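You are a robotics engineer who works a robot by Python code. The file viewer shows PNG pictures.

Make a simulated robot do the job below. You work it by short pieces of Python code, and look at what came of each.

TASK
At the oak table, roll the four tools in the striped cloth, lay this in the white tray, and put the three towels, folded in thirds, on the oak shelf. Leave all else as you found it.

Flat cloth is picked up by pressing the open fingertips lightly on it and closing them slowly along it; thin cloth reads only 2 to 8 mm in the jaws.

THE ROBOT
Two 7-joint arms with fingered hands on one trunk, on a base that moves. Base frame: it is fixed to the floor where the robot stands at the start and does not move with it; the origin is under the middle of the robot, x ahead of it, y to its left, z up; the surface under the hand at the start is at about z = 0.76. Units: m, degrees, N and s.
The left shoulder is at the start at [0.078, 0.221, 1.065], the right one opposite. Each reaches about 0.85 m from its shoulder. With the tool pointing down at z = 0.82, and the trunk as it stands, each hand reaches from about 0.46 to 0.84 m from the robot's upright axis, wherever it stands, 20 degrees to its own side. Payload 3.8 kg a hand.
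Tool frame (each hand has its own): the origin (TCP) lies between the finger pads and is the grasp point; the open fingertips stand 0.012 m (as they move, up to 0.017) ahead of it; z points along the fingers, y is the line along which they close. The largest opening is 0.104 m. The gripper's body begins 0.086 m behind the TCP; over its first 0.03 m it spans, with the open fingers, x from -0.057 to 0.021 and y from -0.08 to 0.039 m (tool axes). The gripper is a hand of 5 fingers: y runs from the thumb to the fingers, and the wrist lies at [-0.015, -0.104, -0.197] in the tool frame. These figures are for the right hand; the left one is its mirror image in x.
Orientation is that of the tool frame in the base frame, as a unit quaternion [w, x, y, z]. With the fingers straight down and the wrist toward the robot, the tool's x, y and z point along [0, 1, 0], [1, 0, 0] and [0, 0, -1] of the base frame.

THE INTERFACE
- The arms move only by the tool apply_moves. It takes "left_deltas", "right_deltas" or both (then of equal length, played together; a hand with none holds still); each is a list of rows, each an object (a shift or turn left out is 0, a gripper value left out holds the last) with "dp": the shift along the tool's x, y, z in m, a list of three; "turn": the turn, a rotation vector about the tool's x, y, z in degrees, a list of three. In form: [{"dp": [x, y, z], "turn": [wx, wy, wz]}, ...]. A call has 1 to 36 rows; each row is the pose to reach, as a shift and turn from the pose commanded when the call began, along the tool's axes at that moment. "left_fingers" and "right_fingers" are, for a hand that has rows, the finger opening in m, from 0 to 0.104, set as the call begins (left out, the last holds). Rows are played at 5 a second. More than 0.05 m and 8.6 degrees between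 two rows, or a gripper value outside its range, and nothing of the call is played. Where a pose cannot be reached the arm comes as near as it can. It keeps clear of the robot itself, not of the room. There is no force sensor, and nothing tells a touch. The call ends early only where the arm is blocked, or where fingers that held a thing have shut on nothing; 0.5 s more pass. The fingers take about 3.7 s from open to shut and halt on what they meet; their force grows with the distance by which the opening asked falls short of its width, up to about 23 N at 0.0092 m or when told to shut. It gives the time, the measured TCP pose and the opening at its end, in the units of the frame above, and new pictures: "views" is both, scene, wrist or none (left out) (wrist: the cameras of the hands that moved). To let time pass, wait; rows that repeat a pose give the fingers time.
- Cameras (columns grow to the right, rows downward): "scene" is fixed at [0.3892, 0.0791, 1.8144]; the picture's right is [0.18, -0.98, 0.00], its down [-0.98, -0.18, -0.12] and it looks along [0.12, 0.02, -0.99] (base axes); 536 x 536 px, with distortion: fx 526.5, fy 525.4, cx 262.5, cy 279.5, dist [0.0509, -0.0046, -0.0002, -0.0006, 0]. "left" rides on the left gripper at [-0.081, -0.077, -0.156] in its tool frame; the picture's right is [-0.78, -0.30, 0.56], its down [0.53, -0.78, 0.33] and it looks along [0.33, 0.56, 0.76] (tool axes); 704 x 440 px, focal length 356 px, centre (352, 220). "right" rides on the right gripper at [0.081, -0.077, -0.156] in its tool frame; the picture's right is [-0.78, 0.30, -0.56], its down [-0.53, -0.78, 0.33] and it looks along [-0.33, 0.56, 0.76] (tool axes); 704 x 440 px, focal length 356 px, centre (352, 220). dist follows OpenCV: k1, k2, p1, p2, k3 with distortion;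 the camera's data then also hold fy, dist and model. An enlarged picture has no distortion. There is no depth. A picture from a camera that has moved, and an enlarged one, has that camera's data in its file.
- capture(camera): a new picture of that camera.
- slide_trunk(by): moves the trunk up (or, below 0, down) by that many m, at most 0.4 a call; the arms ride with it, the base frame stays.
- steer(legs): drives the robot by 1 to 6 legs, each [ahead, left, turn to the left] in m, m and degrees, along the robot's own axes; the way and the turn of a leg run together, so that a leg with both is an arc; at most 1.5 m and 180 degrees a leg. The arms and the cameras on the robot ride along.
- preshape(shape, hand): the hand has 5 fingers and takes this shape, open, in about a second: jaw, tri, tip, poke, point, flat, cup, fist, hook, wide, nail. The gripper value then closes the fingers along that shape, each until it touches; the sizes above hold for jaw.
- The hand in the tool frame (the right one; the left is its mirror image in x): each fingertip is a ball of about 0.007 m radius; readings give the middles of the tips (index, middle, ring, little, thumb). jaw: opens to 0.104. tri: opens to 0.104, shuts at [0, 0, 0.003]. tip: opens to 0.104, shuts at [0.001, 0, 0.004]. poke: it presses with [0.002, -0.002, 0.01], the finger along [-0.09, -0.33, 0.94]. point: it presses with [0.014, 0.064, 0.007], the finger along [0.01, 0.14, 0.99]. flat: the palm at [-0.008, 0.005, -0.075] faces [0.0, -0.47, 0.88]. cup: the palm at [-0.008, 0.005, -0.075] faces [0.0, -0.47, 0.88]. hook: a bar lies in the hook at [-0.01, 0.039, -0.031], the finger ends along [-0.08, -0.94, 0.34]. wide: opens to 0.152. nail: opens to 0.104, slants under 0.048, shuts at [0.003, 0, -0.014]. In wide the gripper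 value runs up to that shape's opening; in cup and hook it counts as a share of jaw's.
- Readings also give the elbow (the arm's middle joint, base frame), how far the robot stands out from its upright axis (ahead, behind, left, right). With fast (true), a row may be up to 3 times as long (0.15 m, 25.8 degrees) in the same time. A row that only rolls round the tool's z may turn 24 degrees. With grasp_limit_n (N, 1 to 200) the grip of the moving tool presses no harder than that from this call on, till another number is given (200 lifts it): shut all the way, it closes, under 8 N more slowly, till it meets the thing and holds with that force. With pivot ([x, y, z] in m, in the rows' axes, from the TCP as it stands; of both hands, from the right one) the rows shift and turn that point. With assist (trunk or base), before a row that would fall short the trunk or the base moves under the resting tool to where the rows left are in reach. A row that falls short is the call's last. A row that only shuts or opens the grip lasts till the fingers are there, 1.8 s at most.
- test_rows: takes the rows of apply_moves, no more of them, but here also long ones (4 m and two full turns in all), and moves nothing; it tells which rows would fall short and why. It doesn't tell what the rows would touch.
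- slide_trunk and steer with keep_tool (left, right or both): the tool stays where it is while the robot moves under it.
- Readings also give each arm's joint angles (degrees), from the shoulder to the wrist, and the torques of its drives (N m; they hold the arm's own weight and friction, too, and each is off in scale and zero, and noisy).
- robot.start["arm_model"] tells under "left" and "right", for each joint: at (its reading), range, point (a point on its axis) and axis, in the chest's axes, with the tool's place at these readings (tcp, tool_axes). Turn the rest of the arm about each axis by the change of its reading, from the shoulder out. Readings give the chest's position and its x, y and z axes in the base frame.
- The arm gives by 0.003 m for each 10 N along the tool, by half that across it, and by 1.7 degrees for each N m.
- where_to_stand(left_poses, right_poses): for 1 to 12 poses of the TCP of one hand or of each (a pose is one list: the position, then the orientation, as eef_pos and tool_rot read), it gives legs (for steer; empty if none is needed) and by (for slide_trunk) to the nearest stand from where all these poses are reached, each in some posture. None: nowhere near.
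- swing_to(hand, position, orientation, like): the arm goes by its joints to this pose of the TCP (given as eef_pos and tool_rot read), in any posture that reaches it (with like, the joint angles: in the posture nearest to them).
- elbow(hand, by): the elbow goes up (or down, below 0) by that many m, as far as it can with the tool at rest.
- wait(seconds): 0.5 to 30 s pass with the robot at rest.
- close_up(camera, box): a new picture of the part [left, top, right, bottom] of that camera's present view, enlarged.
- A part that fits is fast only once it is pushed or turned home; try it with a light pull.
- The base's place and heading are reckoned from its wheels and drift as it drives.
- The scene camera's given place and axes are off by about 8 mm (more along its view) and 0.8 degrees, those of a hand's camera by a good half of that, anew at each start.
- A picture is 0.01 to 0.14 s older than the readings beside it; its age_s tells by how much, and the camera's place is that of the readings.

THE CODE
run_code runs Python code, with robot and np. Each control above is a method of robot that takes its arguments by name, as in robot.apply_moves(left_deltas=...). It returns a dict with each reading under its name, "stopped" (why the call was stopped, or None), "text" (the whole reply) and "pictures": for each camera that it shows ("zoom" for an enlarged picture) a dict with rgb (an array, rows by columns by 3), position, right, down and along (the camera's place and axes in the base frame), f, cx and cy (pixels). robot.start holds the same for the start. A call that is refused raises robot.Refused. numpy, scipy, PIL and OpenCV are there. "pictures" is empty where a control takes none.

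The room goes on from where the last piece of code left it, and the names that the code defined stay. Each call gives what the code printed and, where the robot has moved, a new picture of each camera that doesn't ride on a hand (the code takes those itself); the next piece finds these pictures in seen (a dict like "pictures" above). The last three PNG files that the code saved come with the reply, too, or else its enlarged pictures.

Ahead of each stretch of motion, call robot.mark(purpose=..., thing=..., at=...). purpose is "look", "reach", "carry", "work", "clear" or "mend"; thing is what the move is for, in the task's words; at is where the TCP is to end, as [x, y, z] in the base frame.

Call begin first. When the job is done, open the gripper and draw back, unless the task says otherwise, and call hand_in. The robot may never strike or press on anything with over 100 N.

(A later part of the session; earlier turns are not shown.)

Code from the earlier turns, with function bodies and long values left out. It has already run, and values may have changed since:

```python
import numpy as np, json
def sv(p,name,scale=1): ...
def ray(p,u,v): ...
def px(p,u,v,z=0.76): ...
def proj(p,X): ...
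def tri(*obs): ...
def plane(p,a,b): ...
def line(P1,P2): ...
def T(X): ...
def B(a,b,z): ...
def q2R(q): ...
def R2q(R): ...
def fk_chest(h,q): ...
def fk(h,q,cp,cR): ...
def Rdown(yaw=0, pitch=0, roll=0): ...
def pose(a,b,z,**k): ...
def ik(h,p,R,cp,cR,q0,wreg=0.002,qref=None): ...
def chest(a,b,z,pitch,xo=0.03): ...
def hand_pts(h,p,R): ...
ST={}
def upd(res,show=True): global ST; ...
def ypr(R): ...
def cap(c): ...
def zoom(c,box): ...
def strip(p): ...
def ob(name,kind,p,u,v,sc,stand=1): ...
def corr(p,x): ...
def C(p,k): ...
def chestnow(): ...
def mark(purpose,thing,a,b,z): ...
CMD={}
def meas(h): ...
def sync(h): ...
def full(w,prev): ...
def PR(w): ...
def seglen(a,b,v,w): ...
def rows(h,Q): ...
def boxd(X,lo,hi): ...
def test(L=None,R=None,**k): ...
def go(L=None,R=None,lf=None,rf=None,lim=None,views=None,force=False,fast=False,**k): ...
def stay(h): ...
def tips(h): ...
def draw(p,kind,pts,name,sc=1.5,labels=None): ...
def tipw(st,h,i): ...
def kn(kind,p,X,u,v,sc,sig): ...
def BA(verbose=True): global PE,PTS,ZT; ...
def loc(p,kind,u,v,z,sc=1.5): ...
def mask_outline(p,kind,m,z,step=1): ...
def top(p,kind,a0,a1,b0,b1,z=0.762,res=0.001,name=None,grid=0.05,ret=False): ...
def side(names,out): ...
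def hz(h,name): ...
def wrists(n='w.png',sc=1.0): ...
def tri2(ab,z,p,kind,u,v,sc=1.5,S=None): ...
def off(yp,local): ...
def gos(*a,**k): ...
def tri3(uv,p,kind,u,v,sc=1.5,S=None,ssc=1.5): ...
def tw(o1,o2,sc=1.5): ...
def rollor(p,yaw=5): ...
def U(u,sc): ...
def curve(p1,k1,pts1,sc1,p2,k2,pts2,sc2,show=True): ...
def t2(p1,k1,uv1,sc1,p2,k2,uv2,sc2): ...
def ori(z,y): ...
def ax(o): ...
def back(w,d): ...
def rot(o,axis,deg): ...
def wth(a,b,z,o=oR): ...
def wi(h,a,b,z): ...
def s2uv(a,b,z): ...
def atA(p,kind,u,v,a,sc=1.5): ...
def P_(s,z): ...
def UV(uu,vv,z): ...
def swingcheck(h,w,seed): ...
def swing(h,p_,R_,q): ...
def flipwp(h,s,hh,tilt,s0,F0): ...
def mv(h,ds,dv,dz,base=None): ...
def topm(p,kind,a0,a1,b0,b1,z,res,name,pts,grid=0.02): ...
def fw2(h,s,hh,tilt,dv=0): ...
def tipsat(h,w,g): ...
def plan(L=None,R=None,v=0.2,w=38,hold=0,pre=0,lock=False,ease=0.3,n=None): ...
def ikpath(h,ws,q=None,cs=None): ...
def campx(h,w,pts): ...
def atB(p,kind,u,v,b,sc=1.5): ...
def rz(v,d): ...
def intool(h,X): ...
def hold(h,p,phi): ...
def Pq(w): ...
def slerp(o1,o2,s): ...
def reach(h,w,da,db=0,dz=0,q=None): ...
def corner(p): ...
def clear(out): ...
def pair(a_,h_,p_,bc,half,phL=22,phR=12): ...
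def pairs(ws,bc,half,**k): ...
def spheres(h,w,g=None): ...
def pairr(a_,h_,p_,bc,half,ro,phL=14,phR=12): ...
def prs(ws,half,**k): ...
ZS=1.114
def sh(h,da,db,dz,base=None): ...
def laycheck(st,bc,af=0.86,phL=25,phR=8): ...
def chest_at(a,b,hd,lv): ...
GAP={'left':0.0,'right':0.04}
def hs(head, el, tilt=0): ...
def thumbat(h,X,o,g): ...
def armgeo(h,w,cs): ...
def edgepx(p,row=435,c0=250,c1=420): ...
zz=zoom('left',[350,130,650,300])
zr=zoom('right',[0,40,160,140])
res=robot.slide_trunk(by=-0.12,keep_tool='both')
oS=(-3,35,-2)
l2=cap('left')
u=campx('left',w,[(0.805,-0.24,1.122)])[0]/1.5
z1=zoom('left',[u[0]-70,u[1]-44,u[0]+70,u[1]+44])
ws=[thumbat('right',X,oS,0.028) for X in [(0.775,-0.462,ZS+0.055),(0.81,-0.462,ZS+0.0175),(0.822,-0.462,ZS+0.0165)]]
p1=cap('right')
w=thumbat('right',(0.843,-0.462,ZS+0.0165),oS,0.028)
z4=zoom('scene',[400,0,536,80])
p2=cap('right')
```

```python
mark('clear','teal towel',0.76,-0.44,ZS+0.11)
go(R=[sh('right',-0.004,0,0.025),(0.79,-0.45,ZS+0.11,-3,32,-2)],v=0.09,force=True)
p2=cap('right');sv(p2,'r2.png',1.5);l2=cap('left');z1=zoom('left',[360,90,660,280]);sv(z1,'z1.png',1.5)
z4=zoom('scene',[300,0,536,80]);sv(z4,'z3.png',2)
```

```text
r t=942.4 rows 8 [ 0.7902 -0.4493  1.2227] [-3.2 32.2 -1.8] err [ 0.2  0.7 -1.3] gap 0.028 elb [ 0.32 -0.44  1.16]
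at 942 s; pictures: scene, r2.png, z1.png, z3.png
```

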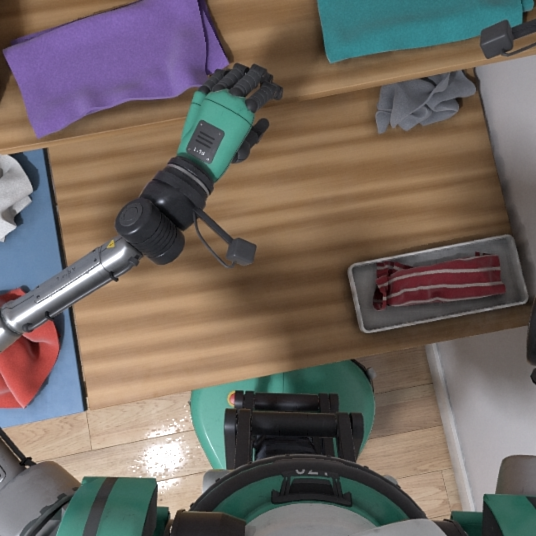

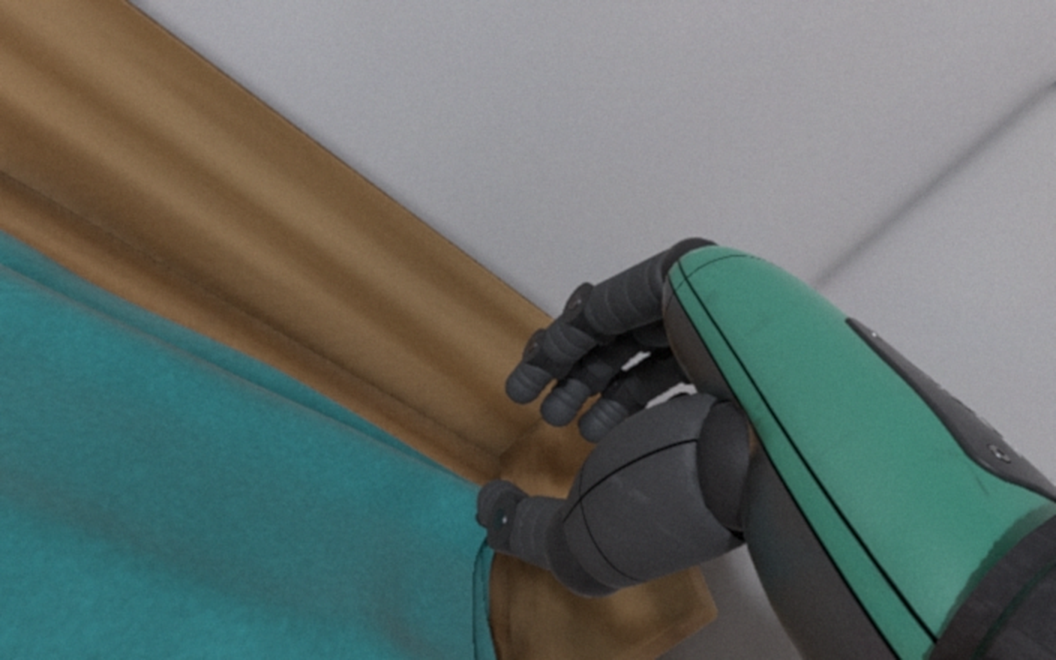

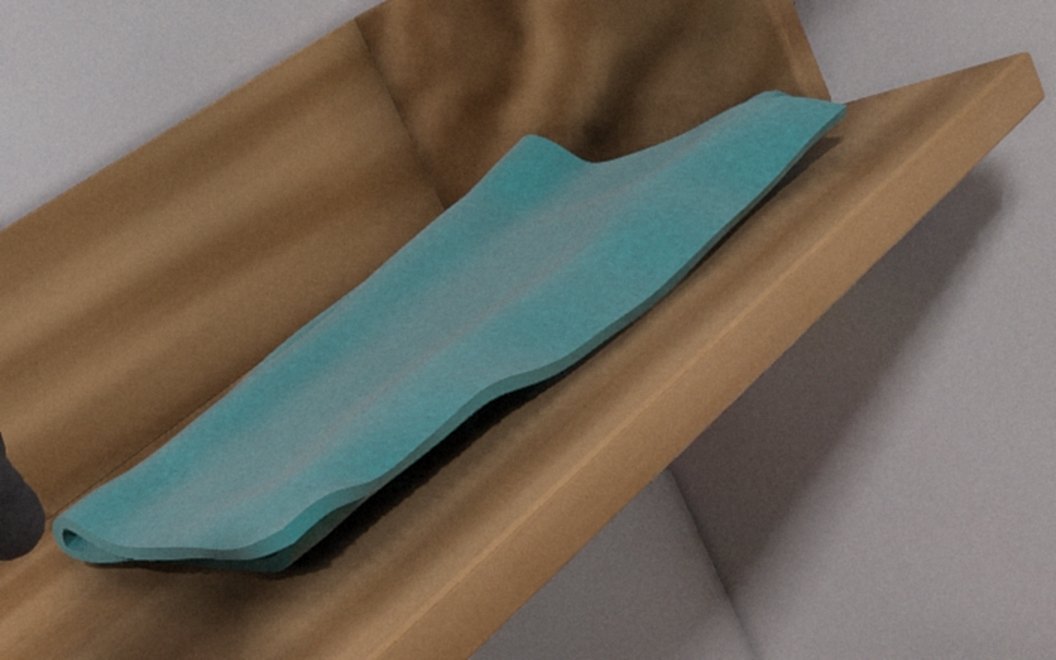

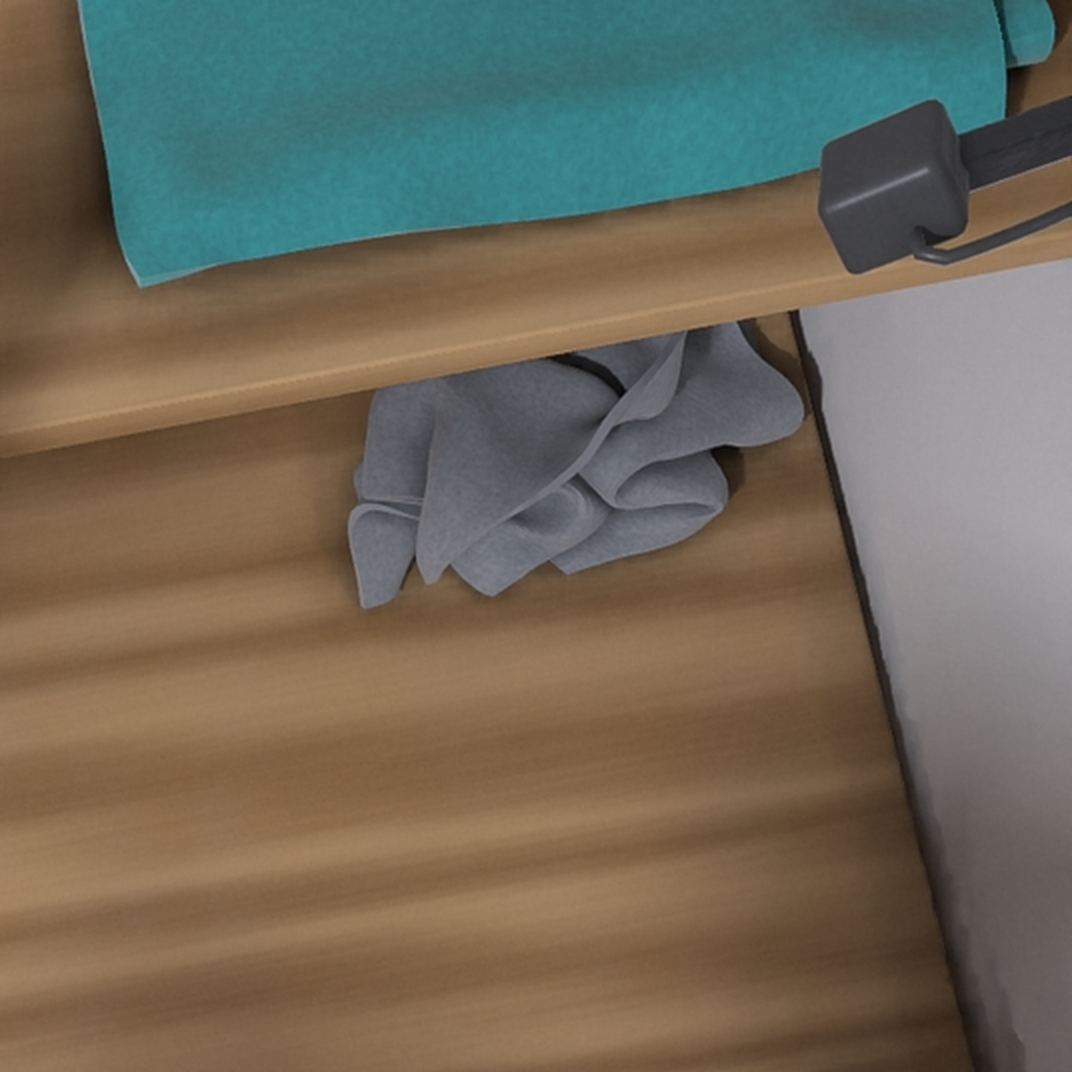

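```python
print('far',[loc(p2,'right',*uv,ZS+0.009).round(3) for uv in [(5,233),(200,335),(380,428),(470,485)]])
print('crease2',[loc(p2,'right',*uv,ZS+0.018).round(3) for uv in [(5,268),(200,365),(380,442)]])
print('front',[loc(z4,'scene',*uv,ZS+0.014,2).round(3) for uv in [(141,285),(400,232),(800,172)]],loc(z4,'scene',1050,58,ZS+0.008,2).round(3))
zg=zoom('scene',[365,55,485,145]);sv(zg,'z3.png',2)
zl=zoom('left',[550,280,704,440]);sv(zl,'z1.png',1.5)
```

```text
far [array([ 0.883, -0.255,  1.123]), array([ 0.883, -0.338,  1.123]), array([ 0.884, -0.439,  1.123]), array([ 0.877, -0.502,  1.123])]
crease2 [array([ 0.854, -0.272,  1.132]), array([ 0.854, -0.346,  1.132]), array([ 0.863, -0.436,  1.132])]
front [array([ 0.734, -0.232,  1.128]), array([ 0.734, -0.311,  1.128]), array([ 0.728, -0.433,  1.128])] [ 0.75  -0.52   1.122]
at 942 s; pictures: z3.png, z1.png
```

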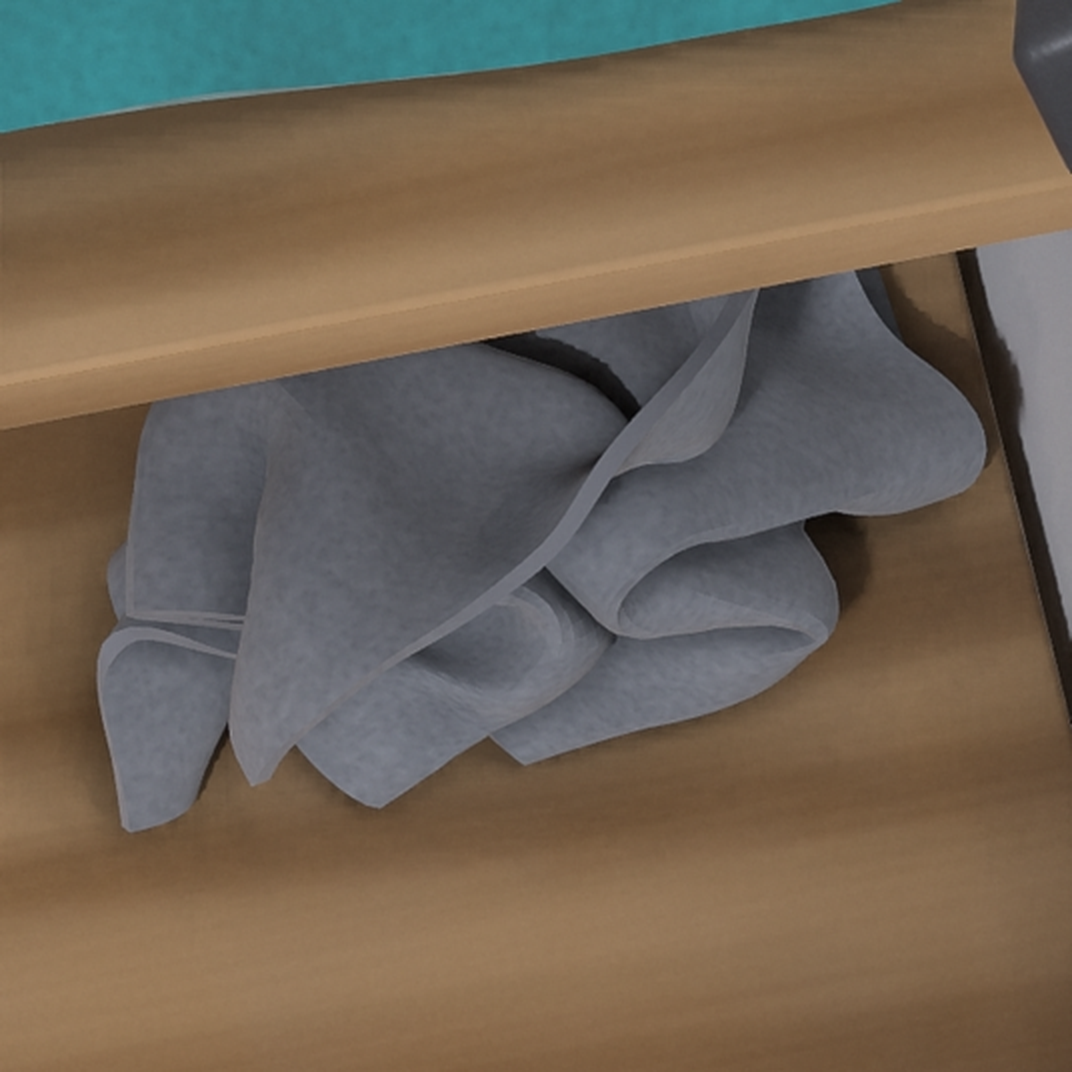

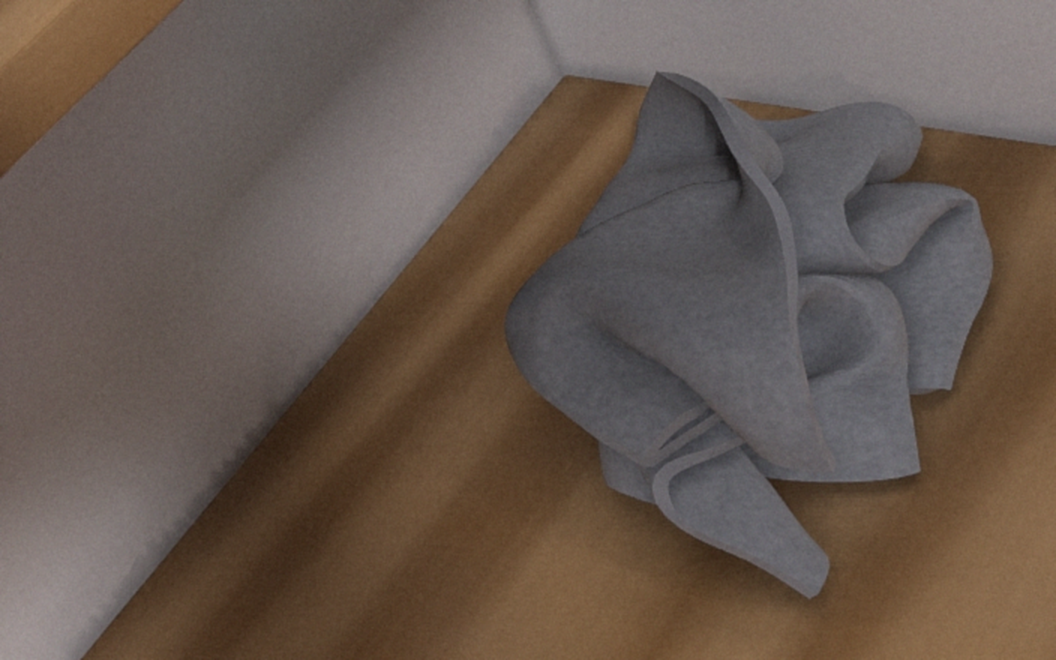

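```python
wR=[(0.655,-0.385,1.215,-8,34,-2),(0.615,-0.365,1.12,-12,35,0),(0.63,-0.37,1.02,-12,33,0)]
wL=[(0.62,-0.10,1.175,-36,44,-6),(0.60,-0.09,1.10,-32,42,-4),(0.60,-0.09,1.03,-30,40,-4)]
print(test(L=wL,R=wR,lock=True)['text'][:22])
mark('reach','grey towel',0.63,-0.37,0.97)
go(L=wL,R=wR,rf=0.048,v=0.16,lock=True,force=True);GAP['right']=0.048;print(ST['stands out'])
res=robot.slide_trunk(by=-0.05);upd(res);sync('left');sync('right');print(res['stands out'],res['chest position'])
p1=cap('right');sv(p1,'r.png',1.5)
u=campx('right',CMD['right'],[(0.80,-0.48,0.78)])[0]/1.5;print(u)
zr=zoom('right',[u[0]-110,u[1]-75,u[0]+110,u[1]+65]);sv(zr,'z1.png',1.5)
```

```text
11 rows {'shelf': 0.05, 'wall': 0.116, 'hands': 0.137, 'ends': 0.04}
every row is in reach
left fingertips at the last pose, as now bent (base frame): [[0.609, 0.125, 1.039], [0.612, 0.142, 1.038], [0.613, 0.159, 1.039], [0.609, 0.176, 1.05], [0.577, 0.134, 1.012]]
right fingertips at the last pose, as now bent (base frame): [[0.74, -0.107, 1.027], [0.743, -0.124, 1.027], [0.744, -0.14, 1.03], [0.742, -0.156, 1.042], [0.705, -0.118, 1.005]]
every row is in reach

  l t=945.5 rows 13 [ 0.5995 -0.0896  1.0288] [-30.1  40.1  -3.9] err [-0.5  0.4 -1.2] gap 0.0288 elb [0.35 0.35 1.12]
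  r t=945.5 rows 13 [ 0.63   -0.3693  1.0189] [-12.   33.    0.3] err [-0.   0.7 -1.1] gap 0.0464 elb [ 0.14 -0.44  1.02]
[0.62, 0.38, 0.52, 0.44]
t 946.7 stopped None
  left T [ 0.5997 -0.0894  0.9797] ypr [-29.9  39.9  -3.9] gap 0.0288 q [8.8, 42.1, -31.7, 135.0, -9.6, -46.4, 51.7] elb [0.28 0.31 0.98]
  right T [ 0.6298 -0.3685  0.9711] ypr [-12.   33.1   0.3] gap 0.0464 q [12.6, 18.9, -13.4, 119.8, -2.8, -55.6, 24.3] elb [ 0.14 -0.39  0.93]
[0.61, 0.38, 0.48, 0.37] [0.1262, -0.0198, 1.2083]
[292.6667 314.6667]
at 947 s; pictures: scene, r.png, z1.png
```

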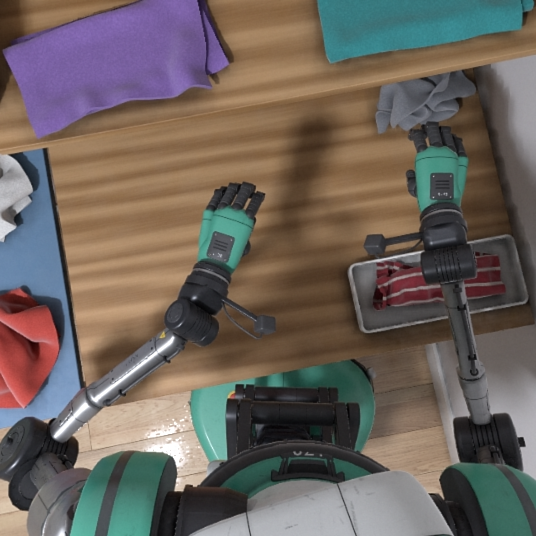

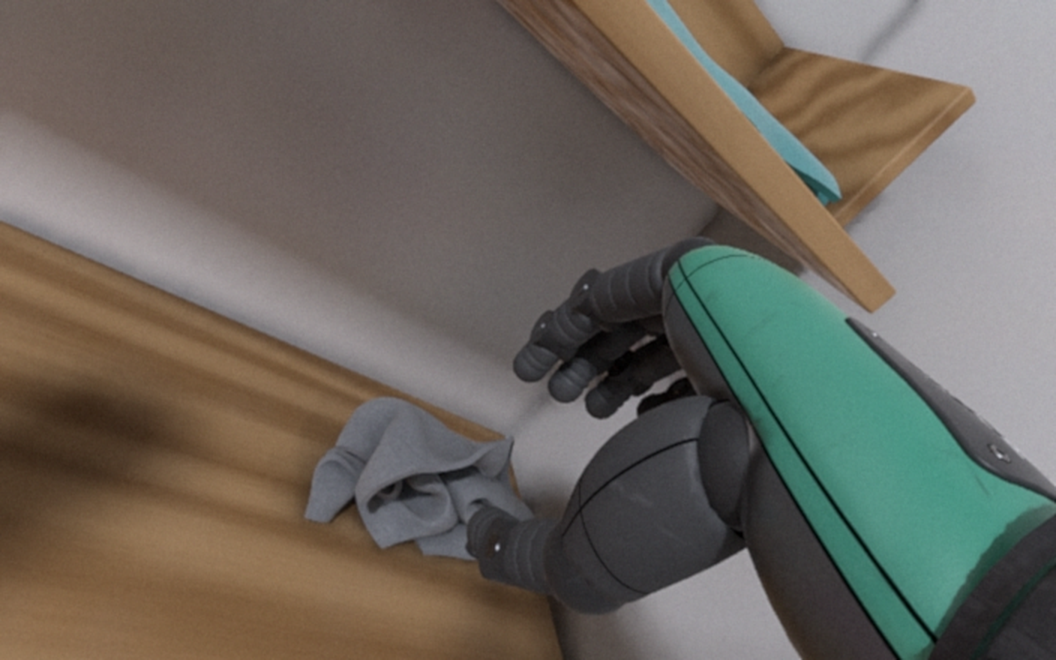

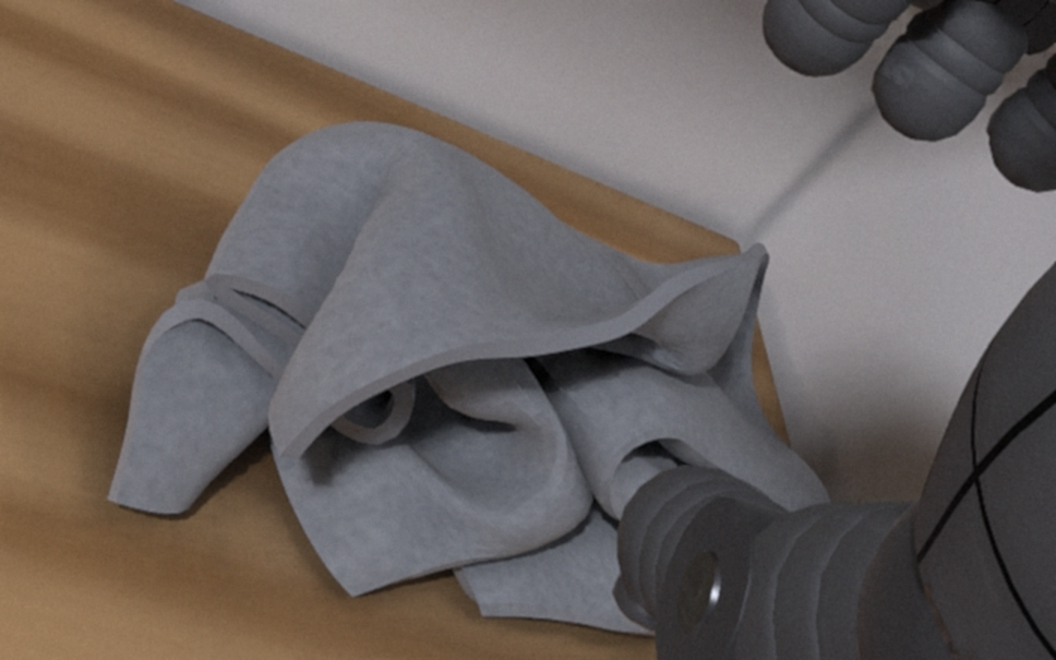

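```python
K={'K1':((286,462),(256,786)),'K2':((108,500),(126,829)),'K2b':((183,515),(190,812)),'K3':((355,597),(380,807)),'K4':((483,616),(527,765)),'K5':((763,247),(757,288))}
for k,(a1,a2) in K.items(): print(k,t2(zr,'right',a1,1.5,zg,'scene',a2,2))
print('K3 right edge');curve(zg,'scene',[(420,778),(460,752),(500,728),(560,692),(605,650)],2,zr,'right',[(355,597),(450,570),(530,553),(578,525),(593,497)],1.5)
print('K3 left edge');curve(zg,'scene',[(350,790),(320,768),(300,746)],2,zr,'right',[(355,597),(320,555),(290,505),(272,440)],1.5)
print('K1 right edge');curve(zg,'scene',[(300,740),(380,675),(460,622),(530,572),(580,520),(615,470)],2,zr,'right',[(300,456),(335,420),(400,385),(470,362),(540,356),(600,342),(640,320)],1.5)
print('K4 edge');curve(zg,'scene',[(580,750),(640,733),(700,718)],2,zr,'right',[(483,616),(560,622),(650,634)],1.5)
```

```text
K1 (array([ 0.7399, -0.4023,  0.7958]), 0.0009)
K2 (array([ 0.7477, -0.3806,  0.7623]), 0.0019)
K2b (array([ 0.7486, -0.3967,  0.7623]), 0.0011)
K3 (array([ 0.7426, -0.442 ,  0.7568]), 0.001)
K4 (array([ 0.7457, -0.4776,  0.7563]), 0.0013)
K5 (array([ 0.8118, -0.5182,  0.8402]), 0.0026)
K3 right edge
(420, 778) [ 0.7445 -0.4508  0.7642] 0.0 [409. 582.]
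(460, 752) [ 0.7473 -0.4599  0.768 ] 0.0 [451. 570.]
(500, 728) [ 0.7499 -0.4691  0.771 ] 0.0 [490. 561.]
(560, 692) [ 0.7514 -0.4801  0.7823] 0.0 [554. 539.]
(605, 650) [ 0.7617 -0.4935  0.7768] 0.0014 [578. 525.]
K3 left edge
(350, 790) [ 0.7479 -0.4374  0.7558] 0.0 [338. 577.]
(320, 768) [ 0.7549 -0.4322  0.7547] 0.0 [316. 549.]
(300, 746) [ 0.7616 -0.4294  0.7531] 0.0 [302. 525.]
K1 right edge
(300, 740) [ 0.7392 -0.4068  0.8206] 0.0 [373. 400.]
(380, 675) [ 0.7457 -0.4231  0.8323] 0.0 [469. 362.]
(460, 622) [ 0.7528 -0.4419  0.8348] 0.0 [547. 354.]
(530, 572) [ 0.757  -0.4557  0.844 ] 0.0 [619. 331.]
(580, 520) [ 0.7692 -0.4697  0.8384] 0.0018 [640. 320.]
(615, 470) [ 0.7847 -0.484   0.825 ] 0.0034 [640. 320.]
K4 edge
(580, 750) [ 0.7437 -0.4889  0.763 ] 0.0 [542. 621.]
(640, 733) [ 0.7442 -0.5027  0.7648] 0.0 [593. 626.]
(700, 718) [ 0.7441 -0.5162  0.7669] 0.0 [641. 633.]
at 947 s; pictures: none, as the robot has not moved
```

```python
print('ridge');curve(zg,'scene',[(240,750),(232,700),(243,620),(258,520),(268,430)],2,zr,'right',[(283,455),(268,410),(300,345),(345,265),(390,180),(405,150)],1.5)
oK=(18,50,6)
w0=thumbat('right',(0.705,-0.437,0.812),oK,0.048)
print(np.round(w0,3),tipsat('right',w0,0.048).round(3));print(test(R=[(0.67,-0.40,0.89,4,42,3),w0])['text'][:22]);ikpath('right',[w0])
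mark('reach','corner of the grey towel',0.755,-0.407,0.826)
go(R=[(0.67,-0.40,0.89,4,42,3),w0],v=0.12,force=True)
p2=cap('right');sv(p2,'r.png',1.5);zr2=zoom('right',[170,200,410,400]);sv(zr2,'z1.png',1.5);zg2=zoom('scene',[360,80,440,160]);sv(zg2,'z3.png',1.5)
```

```text
ridge
(240, 750) [ 0.7514 -0.4043  0.7876] 0.0 [280. 445.]
(232, 700) [ 0.7678 -0.4094  0.7749] 0.0 [273. 426.]
(243, 620) [ 0.7986 -0.4275  0.7413] 0.0 [274. 427.]
(258, 520) [ 0.8404 -0.4523  0.6954] 0.0 [274. 429.]
(268, 430) [ 0.8808 -0.4753  0.6522] 0.0001 [274. 428.]
[ 0.723 -0.434  0.838 18.    50.     6.   ] [[ 0.743 -0.423  0.859]
 [ 0.749 -0.44   0.857]
 [ 0.751 -0.457  0.858]
 [ 0.746 -0.475  0.865]
 [ 0.705 -0.437  0.812]]
6 rows {'shelf': 0.061, 'wall': 0.04, 'hands': 0.15, 'ends': 0.176}
every row is in reach
right fingertips at the last pose, as now bent (base frame): [[0.847, -0.127, 0.857], [0.858, -0.139, 0.856], [0.866, -0.153, 0.856], [0.87, -0.172, 0.864], [0.815, -0.153, 0.809]]
every row is in reach

r [ 0.723 -0.434  0.838 18.    50.     6.   ] [ 44.  38. -57.  54.  12.  29.  49.] 0.0 52 elb [ 0.23 -0.48  1.03]
  r t=949.0 rows 9 [ 0.7222 -0.4348  0.8365] [17.9 49.6  6. ] err [-0.4 -0.7 -1. ] gap 0.0464 elb [ 0.24 -0.49  1.04]
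at 949 s; pictures: scene, r.png, z1.png, z3.png
```

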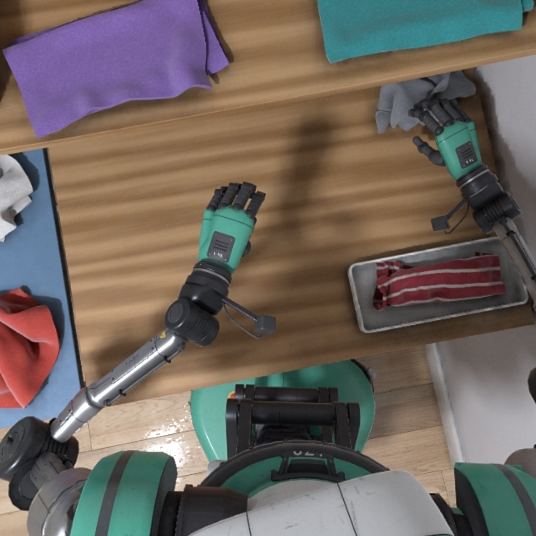

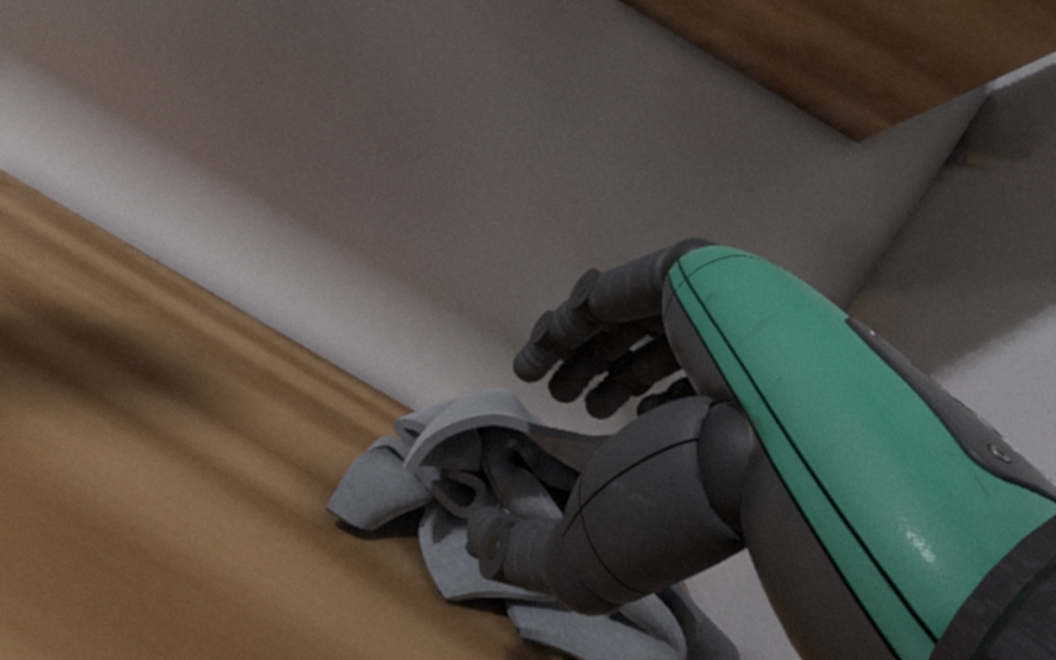

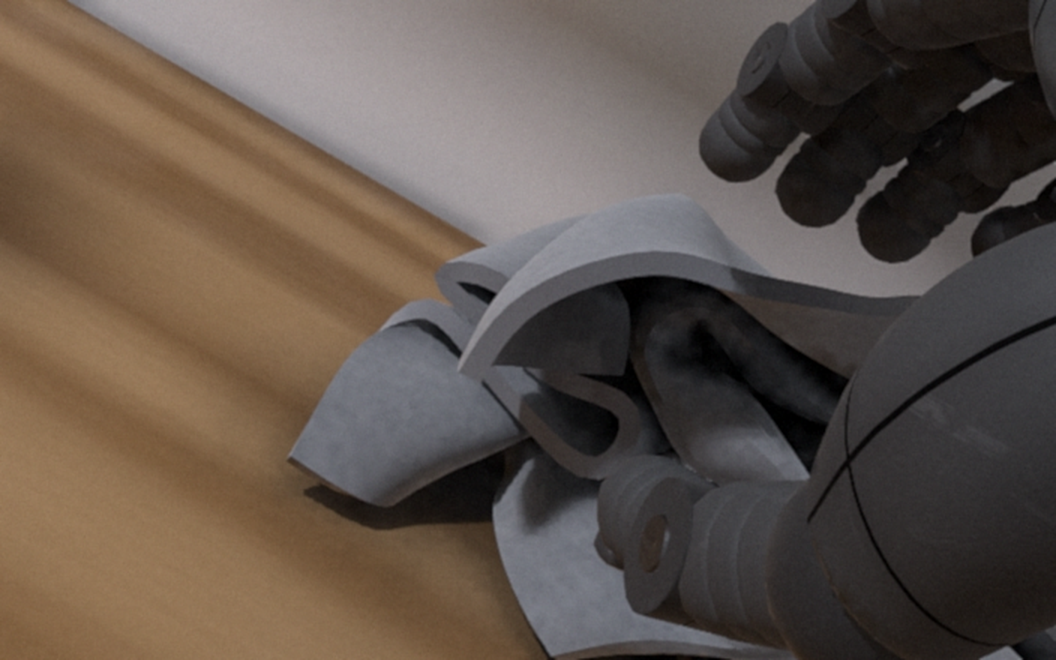

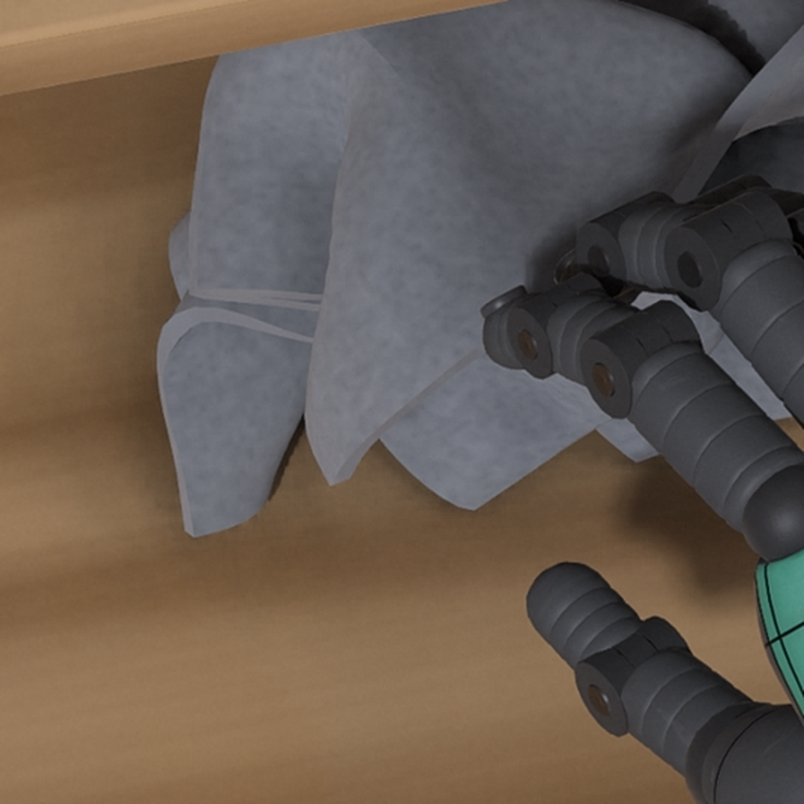

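```python
print('tip',t2(zr2,'right',(460,372),1.5,zg2,'scene',(331,485),1.5))
print('thumb',t2(zr2,'right',(645,505),1.5,zg2,'scene',(565,598),1.5),tipsat('right',meas('right'),0.0464)[4])
print('right edge (top side)');curve(zr2,'right',[(485,335),(520,300),(570,268),(630,252),(690,254)],1.5,zg2,'scene',[(331,485),(350,458),(380,425),(430,383),(480,347),(540,300)],1.5)
print('left edge');curve(zr2,'right',[(500,367),(540,371),(580,374),(622,376)],1.5,zg2,'scene',[(331,485),(315,455),(305,420),(313,340),(328,250)],1.5)
for b_ in (-0.40,-0.41,-0.42): print('ridge top',atB(zr2,'right',675,195,b_).round(3),atB(zr2,'right',590,215,b_).round(3))
```

```text
tip (array([ 0.7389, -0.4014,  0.7982]), 0.0002)
thumb (array([ 0.7027, -0.4367,  0.8108]), 0.0003) [ 0.705  -0.4376  0.8117]
right edge (top side)
(485, 335) [ 0.7388 -0.4018  0.8063] 0.0 [342. 470.]
(520, 300) [ 0.74   -0.4041  0.8146] 0.0 [362. 445.]
(570, 268) [ 0.742  -0.409   0.8236] 0.0 [395. 412.]
(630, 252) [ 0.7448 -0.4169  0.8308] 0.0 [441. 375.]
(690, 254) [ 0.7485 -0.4268  0.835 ] 0.0 [492. 338.]
left edge
(500, 367) [ 0.7676 -0.4063  0.7901] 0.0 [311. 362.]
(540, 371) [ 0.7853 -0.414   0.7862] 0.0 [323. 280.]
(580, 374) [ 0.7918 -0.4194  0.7863] 0.0029 [328. 251.]
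(622, 376) [ 0.7914 -0.4234  0.7892] 0.0076 [328. 251.]
ridge top [ 0.22  -0.4    0.959] [ 1.125 -0.4    0.73 ]
ridge top [ 0.499 -0.41   0.898] [ 0.607 -0.41   0.87 ]
ridge top [ 0.777 -0.42   0.837] [ 0.09  -0.42   1.011]
at 949 s; pictures: none, as the robot has not moved
```

```python
offT=np.array([-0.002,0.001,-0.001]);oK=(18,54,2);g=0.052
ws=[thumbat('right',np.array(X)-offT,oK,g) for X in [(0.735,-0.425,0.807),(0.755,-0.417,0.805),(0.757,-0.399,0.812)]]
print(np.round(ws,3),tipsat('right',ws[1],g).round(3));print(test(R=ws,v=0.05)['text'][:22])
go(R=ws,rf=g,v=0.045,force=True);GAP['right']=g
zr2=zoom('right',[200,200,420,380]);sv(zr2,'z1.png',1.5);zg2=zoom('scene',[350,75,430,155]);sv(zg2,'z3.png',1.5)
```

```text
[[ 0.753 -0.422  0.836 18.    54.     2.   ]
 [ 0.773 -0.414  0.834 18.    54.     2.   ]
 [ 0.775 -0.396  0.841 18.    54.     2.   ]] [[ 0.793 -0.402  0.859]
 [ 0.799 -0.418  0.858]
 [ 0.801 -0.435  0.86 ]
 [ 0.796 -0.453  0.867]
 [ 0.757 -0.418  0.806]]
9 rows {'shelf': 0.137, 'wall': 0.041, 'hands': 0.264, 'ends': 0.177}
every row is in reach
right fingertips at the last pose, as now bent (base frame): [[0.88, -0.072, 0.862], [0.891, -0.084, 0.862], [0.9, -0.098, 0.863], [0.902, -0.117, 0.871], [0.853, -0.099, 0.811]]
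every row is in reach

  r t=951.3 rows 10 [ 0.7759 -0.3965  0.8397] [17.8 53.6  2.1] err [ 0.5 -0.8 -1.7] gap 0.0508 elb [ 0.29 -0.44  1.03]
at 951 s; pictures: scene, z1.png, z3.png
```

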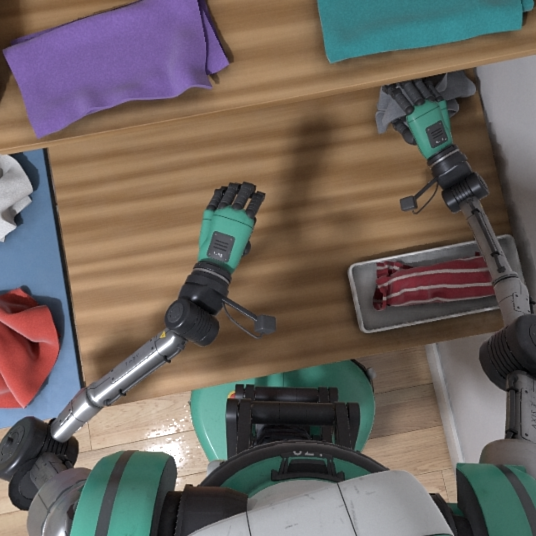

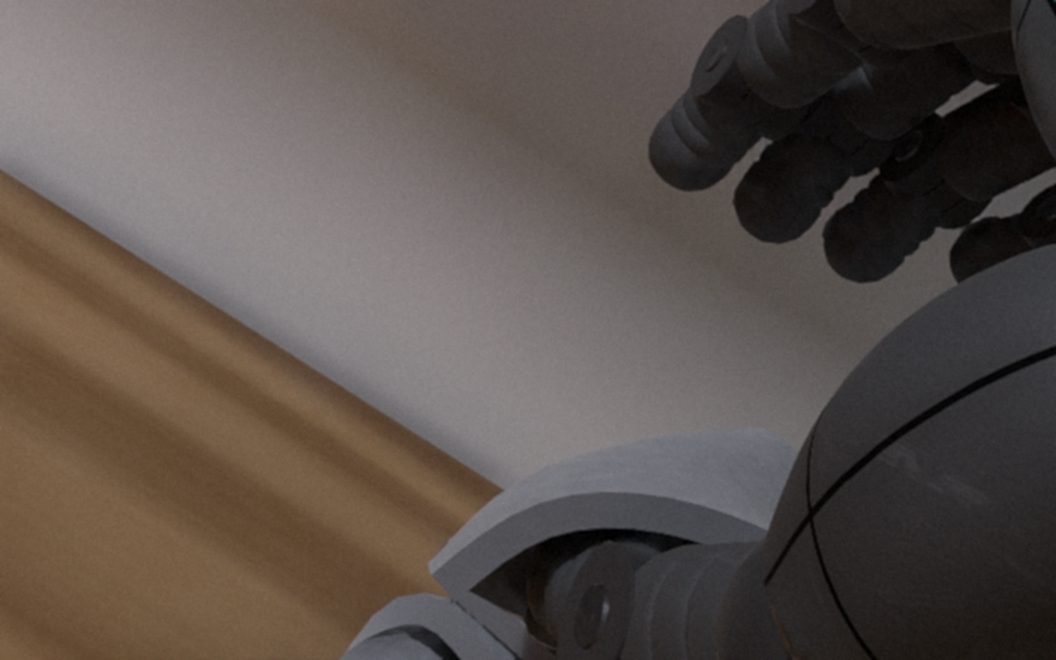

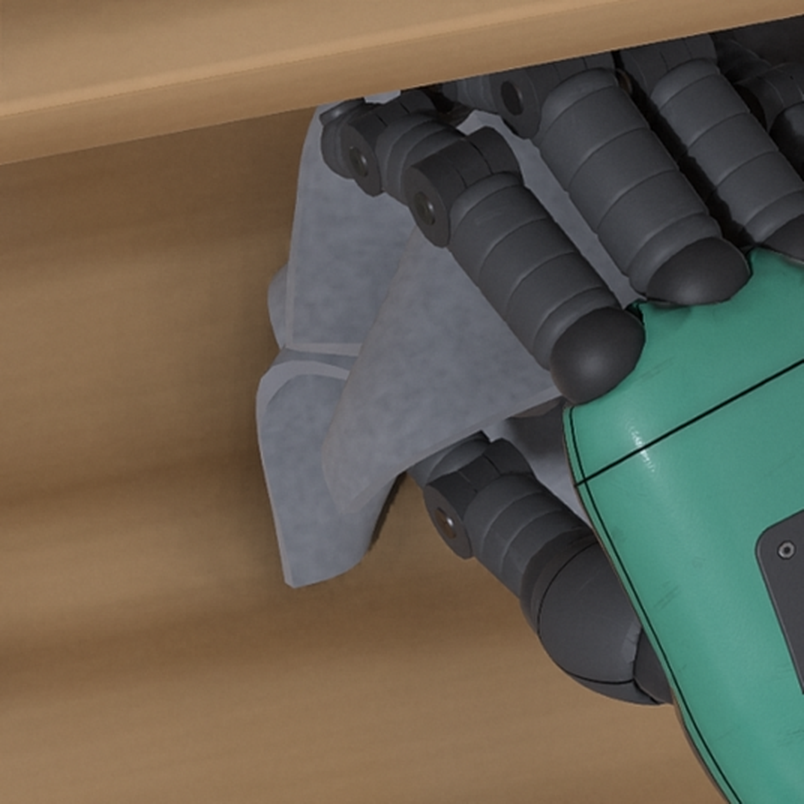

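```python
go(R=[sh('right',-0.008,0.007,-0.004)],rf=0.0,lim=18,n=7,hold=3,force=True);GAP['right']=0.0
zr2=zoom('right',[200,200,420,380]);sv(zr2,'z1.png',1.5);zg2=zoom('scene',[350,75,430,155]);sv(zg2,'z3.png',1.5)
```

```text
r t=955.5 rows 10 [ 0.7673 -0.3897  0.8355] [17.8 53.6  2.1] err [-0.1 -1.  -1.9] gap 0.0 elb [ 0.28 -0.44  1.03]
at 956 s; pictures: scene, z1.png, z3.png
```

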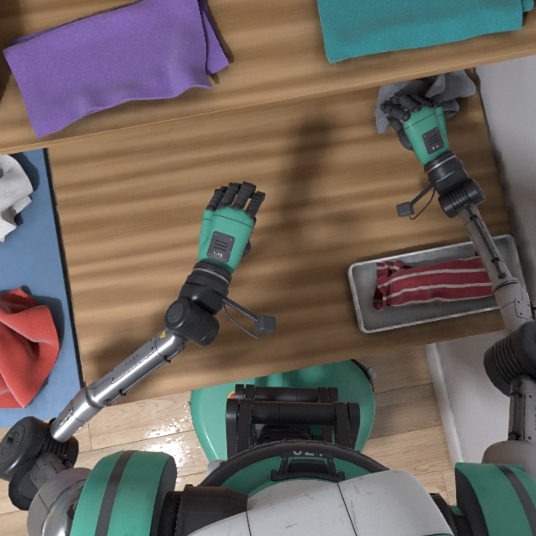

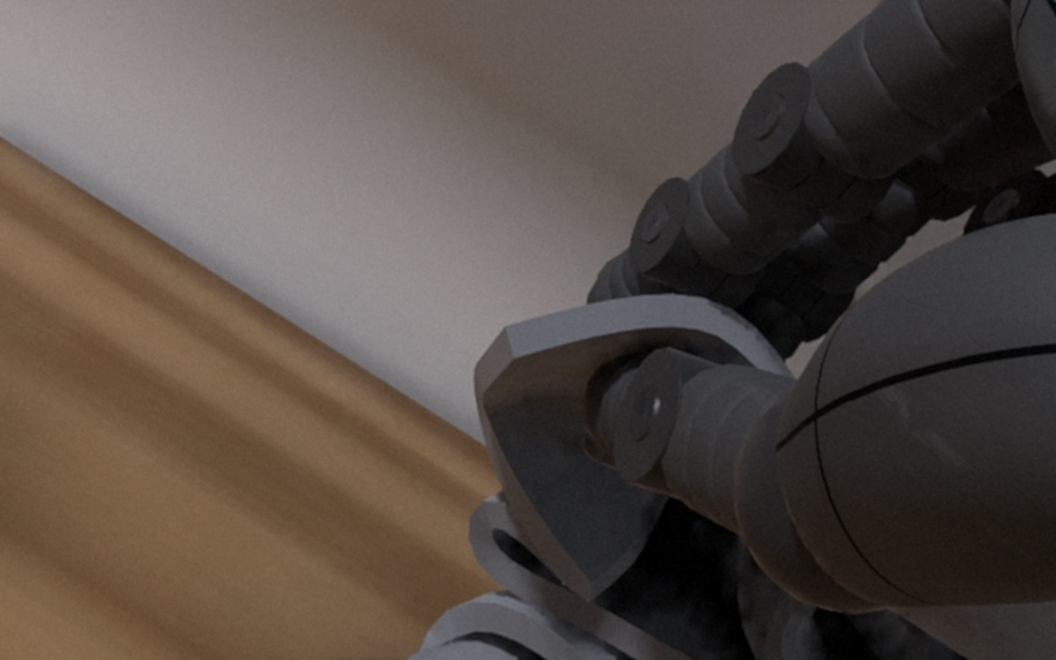

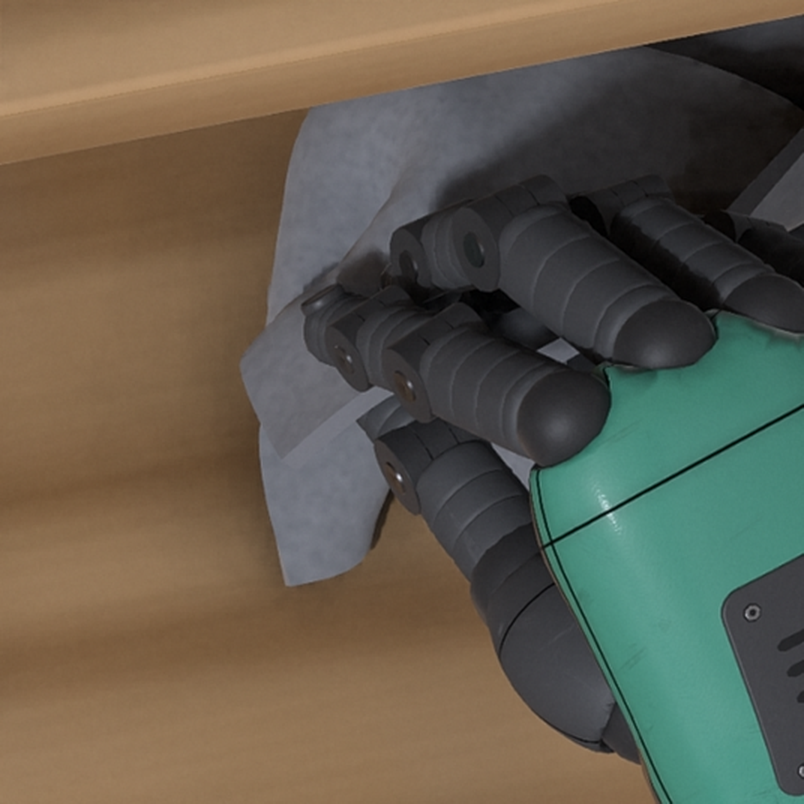

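```python
def hsl(head,el,tilt=0):
    z=np.array([np.cos(np.radians(head))*np.cos(np.radians(el)),np.sin(np.radians(head))*np.cos(np.radians(el)),np.sin(np.radians(el))])
    y=np.array([-np.sin(np.radians(head)),np.cos(np.radians(head)),0]);up=np.cross(z,y)
    return ori(z,y*np.cos(np.radians(tilt))+up*np.sin(np.radians(tilt)))
wR=[(0.735,-0.365,0.92,20,42,5),(0.665,-0.31,1.0,22,32,8),(0.63,-0.275,1.06,22,27,10)]
oL=hsl(-50,-30,35);print(np.round(oL))
wL=[(0.57,-0.11,0.92,*oL)]
print(test(L=wL,R=wR,v=0.1)['text'][:22]);ikpath('right',wR);ikpath('left',wL)
print([np.round(armgeo('right',w,chestnow()),2) for w in wR],campx('left',wL[0],[(0.62,-0.25,0.80),(0.63,-0.275,1.06)]))
```

```text
[-14.  45. -45.]
16 rows {'shelf': -0.003, 'wall': 0.088, 'hands': 0.189, 'ends': 0.137}
every row is in reach
left fingertips at the last pose, as now bent (base frame): [[0.589, 0.11, 0.932], [0.587, 0.122, 0.92], [0.584, 0.135, 0.909], [0.575, 0.152, 0.906], [0.56, 0.089, 0.907]]
right fingertips at the last pose, as now bent (base frame): [[0.688, -0.02, 1.056], [0.698, -0.033, 1.054], [0.706, -0.047, 1.052], [0.715, -0.064, 1.061], [0.682, -0.031, 1.05]]
every row is in reach

r [ 0.735 -0.365  0.92  20.    42.     5.   ] [ 61.  47. -75.  78.  25.   6.  50.] 0.0 66 elb [ 0.24 -0.52  1.09]
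r [ 0.665 -0.31   1.    22.    32.     8.   ] [ 58.  57. -61. 105.  60. -23.  19.] 0.0 39 elb [ 0.2  -0.55  1.11]
r [ 0.63  -0.275  1.06  22.    27.    10.   ] [ 51.  52. -42. 115.  60. -46.  22.] 0.0 29 elb [ 0.2  -0.54  1.09]
l [  0.57   -0.11    0.92  -14.47   44.812 -45.187] [-21.   5. -21. 125. -44. -20.  85.] 0.0 19 elb [0.1  0.18 0.93]
[array([ 0.52, -0.53]), array([ 0.43, -0.56]), array([ 0.39, -0.56])] [[752. 590.]
 [971.  79.]]
at 956 s; pictures: scene
```

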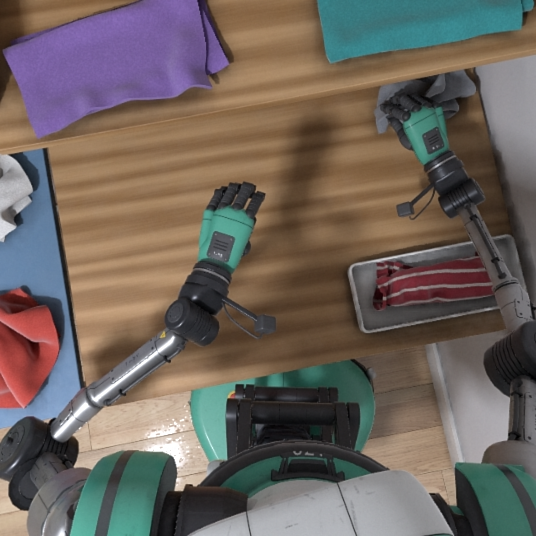

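```python
mark('carry','grey towel',0.62,-0.23,1.05)
res=robot.elbow(hand='right',by=-0.07);upd(res,False);sync('right');print(T(res['right_elbow']).round(3),res['right_joint angles'])
wR=[(0.725,-0.35,0.895,16,46,4),(0.65,-0.28,0.955,16,38,6)]
wL=[(0.56,-0.07,0.92,*oL)]
print(test(L=wL,R=wR,v=0.1)['text'][:22]);ikpath('right',wR+[(0.62,-0.235,1.06,18,30,8)])
go(L=wL,R=wR,lf=0.045,v=0.1,w=30,force=True);GAP['left']=0.045;print(ST['stands out'])
l2=cap('left');sv(l2,'l.png',1.5);zg2=zoom('scene',[280,55,480,235]);sv(zg2,'z3.png',1.5)
```

```text
[ 0.266 -0.386  0.985] [38.9, 12.7, -12.5, 41.1, -47.4, 36.0, 63.1]
12 rows {'shelf': 0.043, 'wall': 0.09, 'hands': 0.169, 'ends': 0.17}
every row is in reach
left fingertips at the last pose, as now bent (base frame): [[0.565, 0.143, 0.932], [0.564, 0.155, 0.92], [0.56, 0.168, 0.909], [0.551, 0.186, 0.906], [0.536, 0.123, 0.906]]
right fingertips at the last pose, as now bent (base frame): [[0.708, -0.017, 0.953], [0.717, -0.031, 0.952], [0.723, -0.047, 0.951], [0.728, -0.065, 0.96], [0.702, -0.027, 0.946]]
every row is in reach

r [ 0.725 -0.35   0.895 16.    46.     4.   ] [ 39.  40. -49.  81.  -6.   2.  61.] 0.0 63 elb [ 0.21 -0.49  1.02]
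r [ 0.65  -0.28   0.955 16.    38.     6.   ] [ 33.  48. -44. 111.  19. -25.  41.] 0.0 33 elb [ 0.17 -0.51  1.03]
r [ 0.62  -0.235  1.06  18.    30.     8.   ] [ 46.  46. -41. 122.  39. -51.  36.] 0.0 22 elb [ 0.21 -0.52  1.06]
  l t=960.5 rows 12 [ 0.5608 -0.0698  0.9188] [-14.8  44.9 -45.2] err [ 0.8  0.2 -1.2] gap 0.0436 elb [0.08 0.2  0.94]
  r t=960.5 rows 12 [ 0.6489 -0.28    0.9545] [16.  37.9  5.8] err [-1.1  0.  -0.5] gap 0.0 elb [ 0.21 -0.55  1.14]
[0.6, 0.38, 0.33, 0.52]
at 961 s; pictures: scene, l.png, z3.png
```

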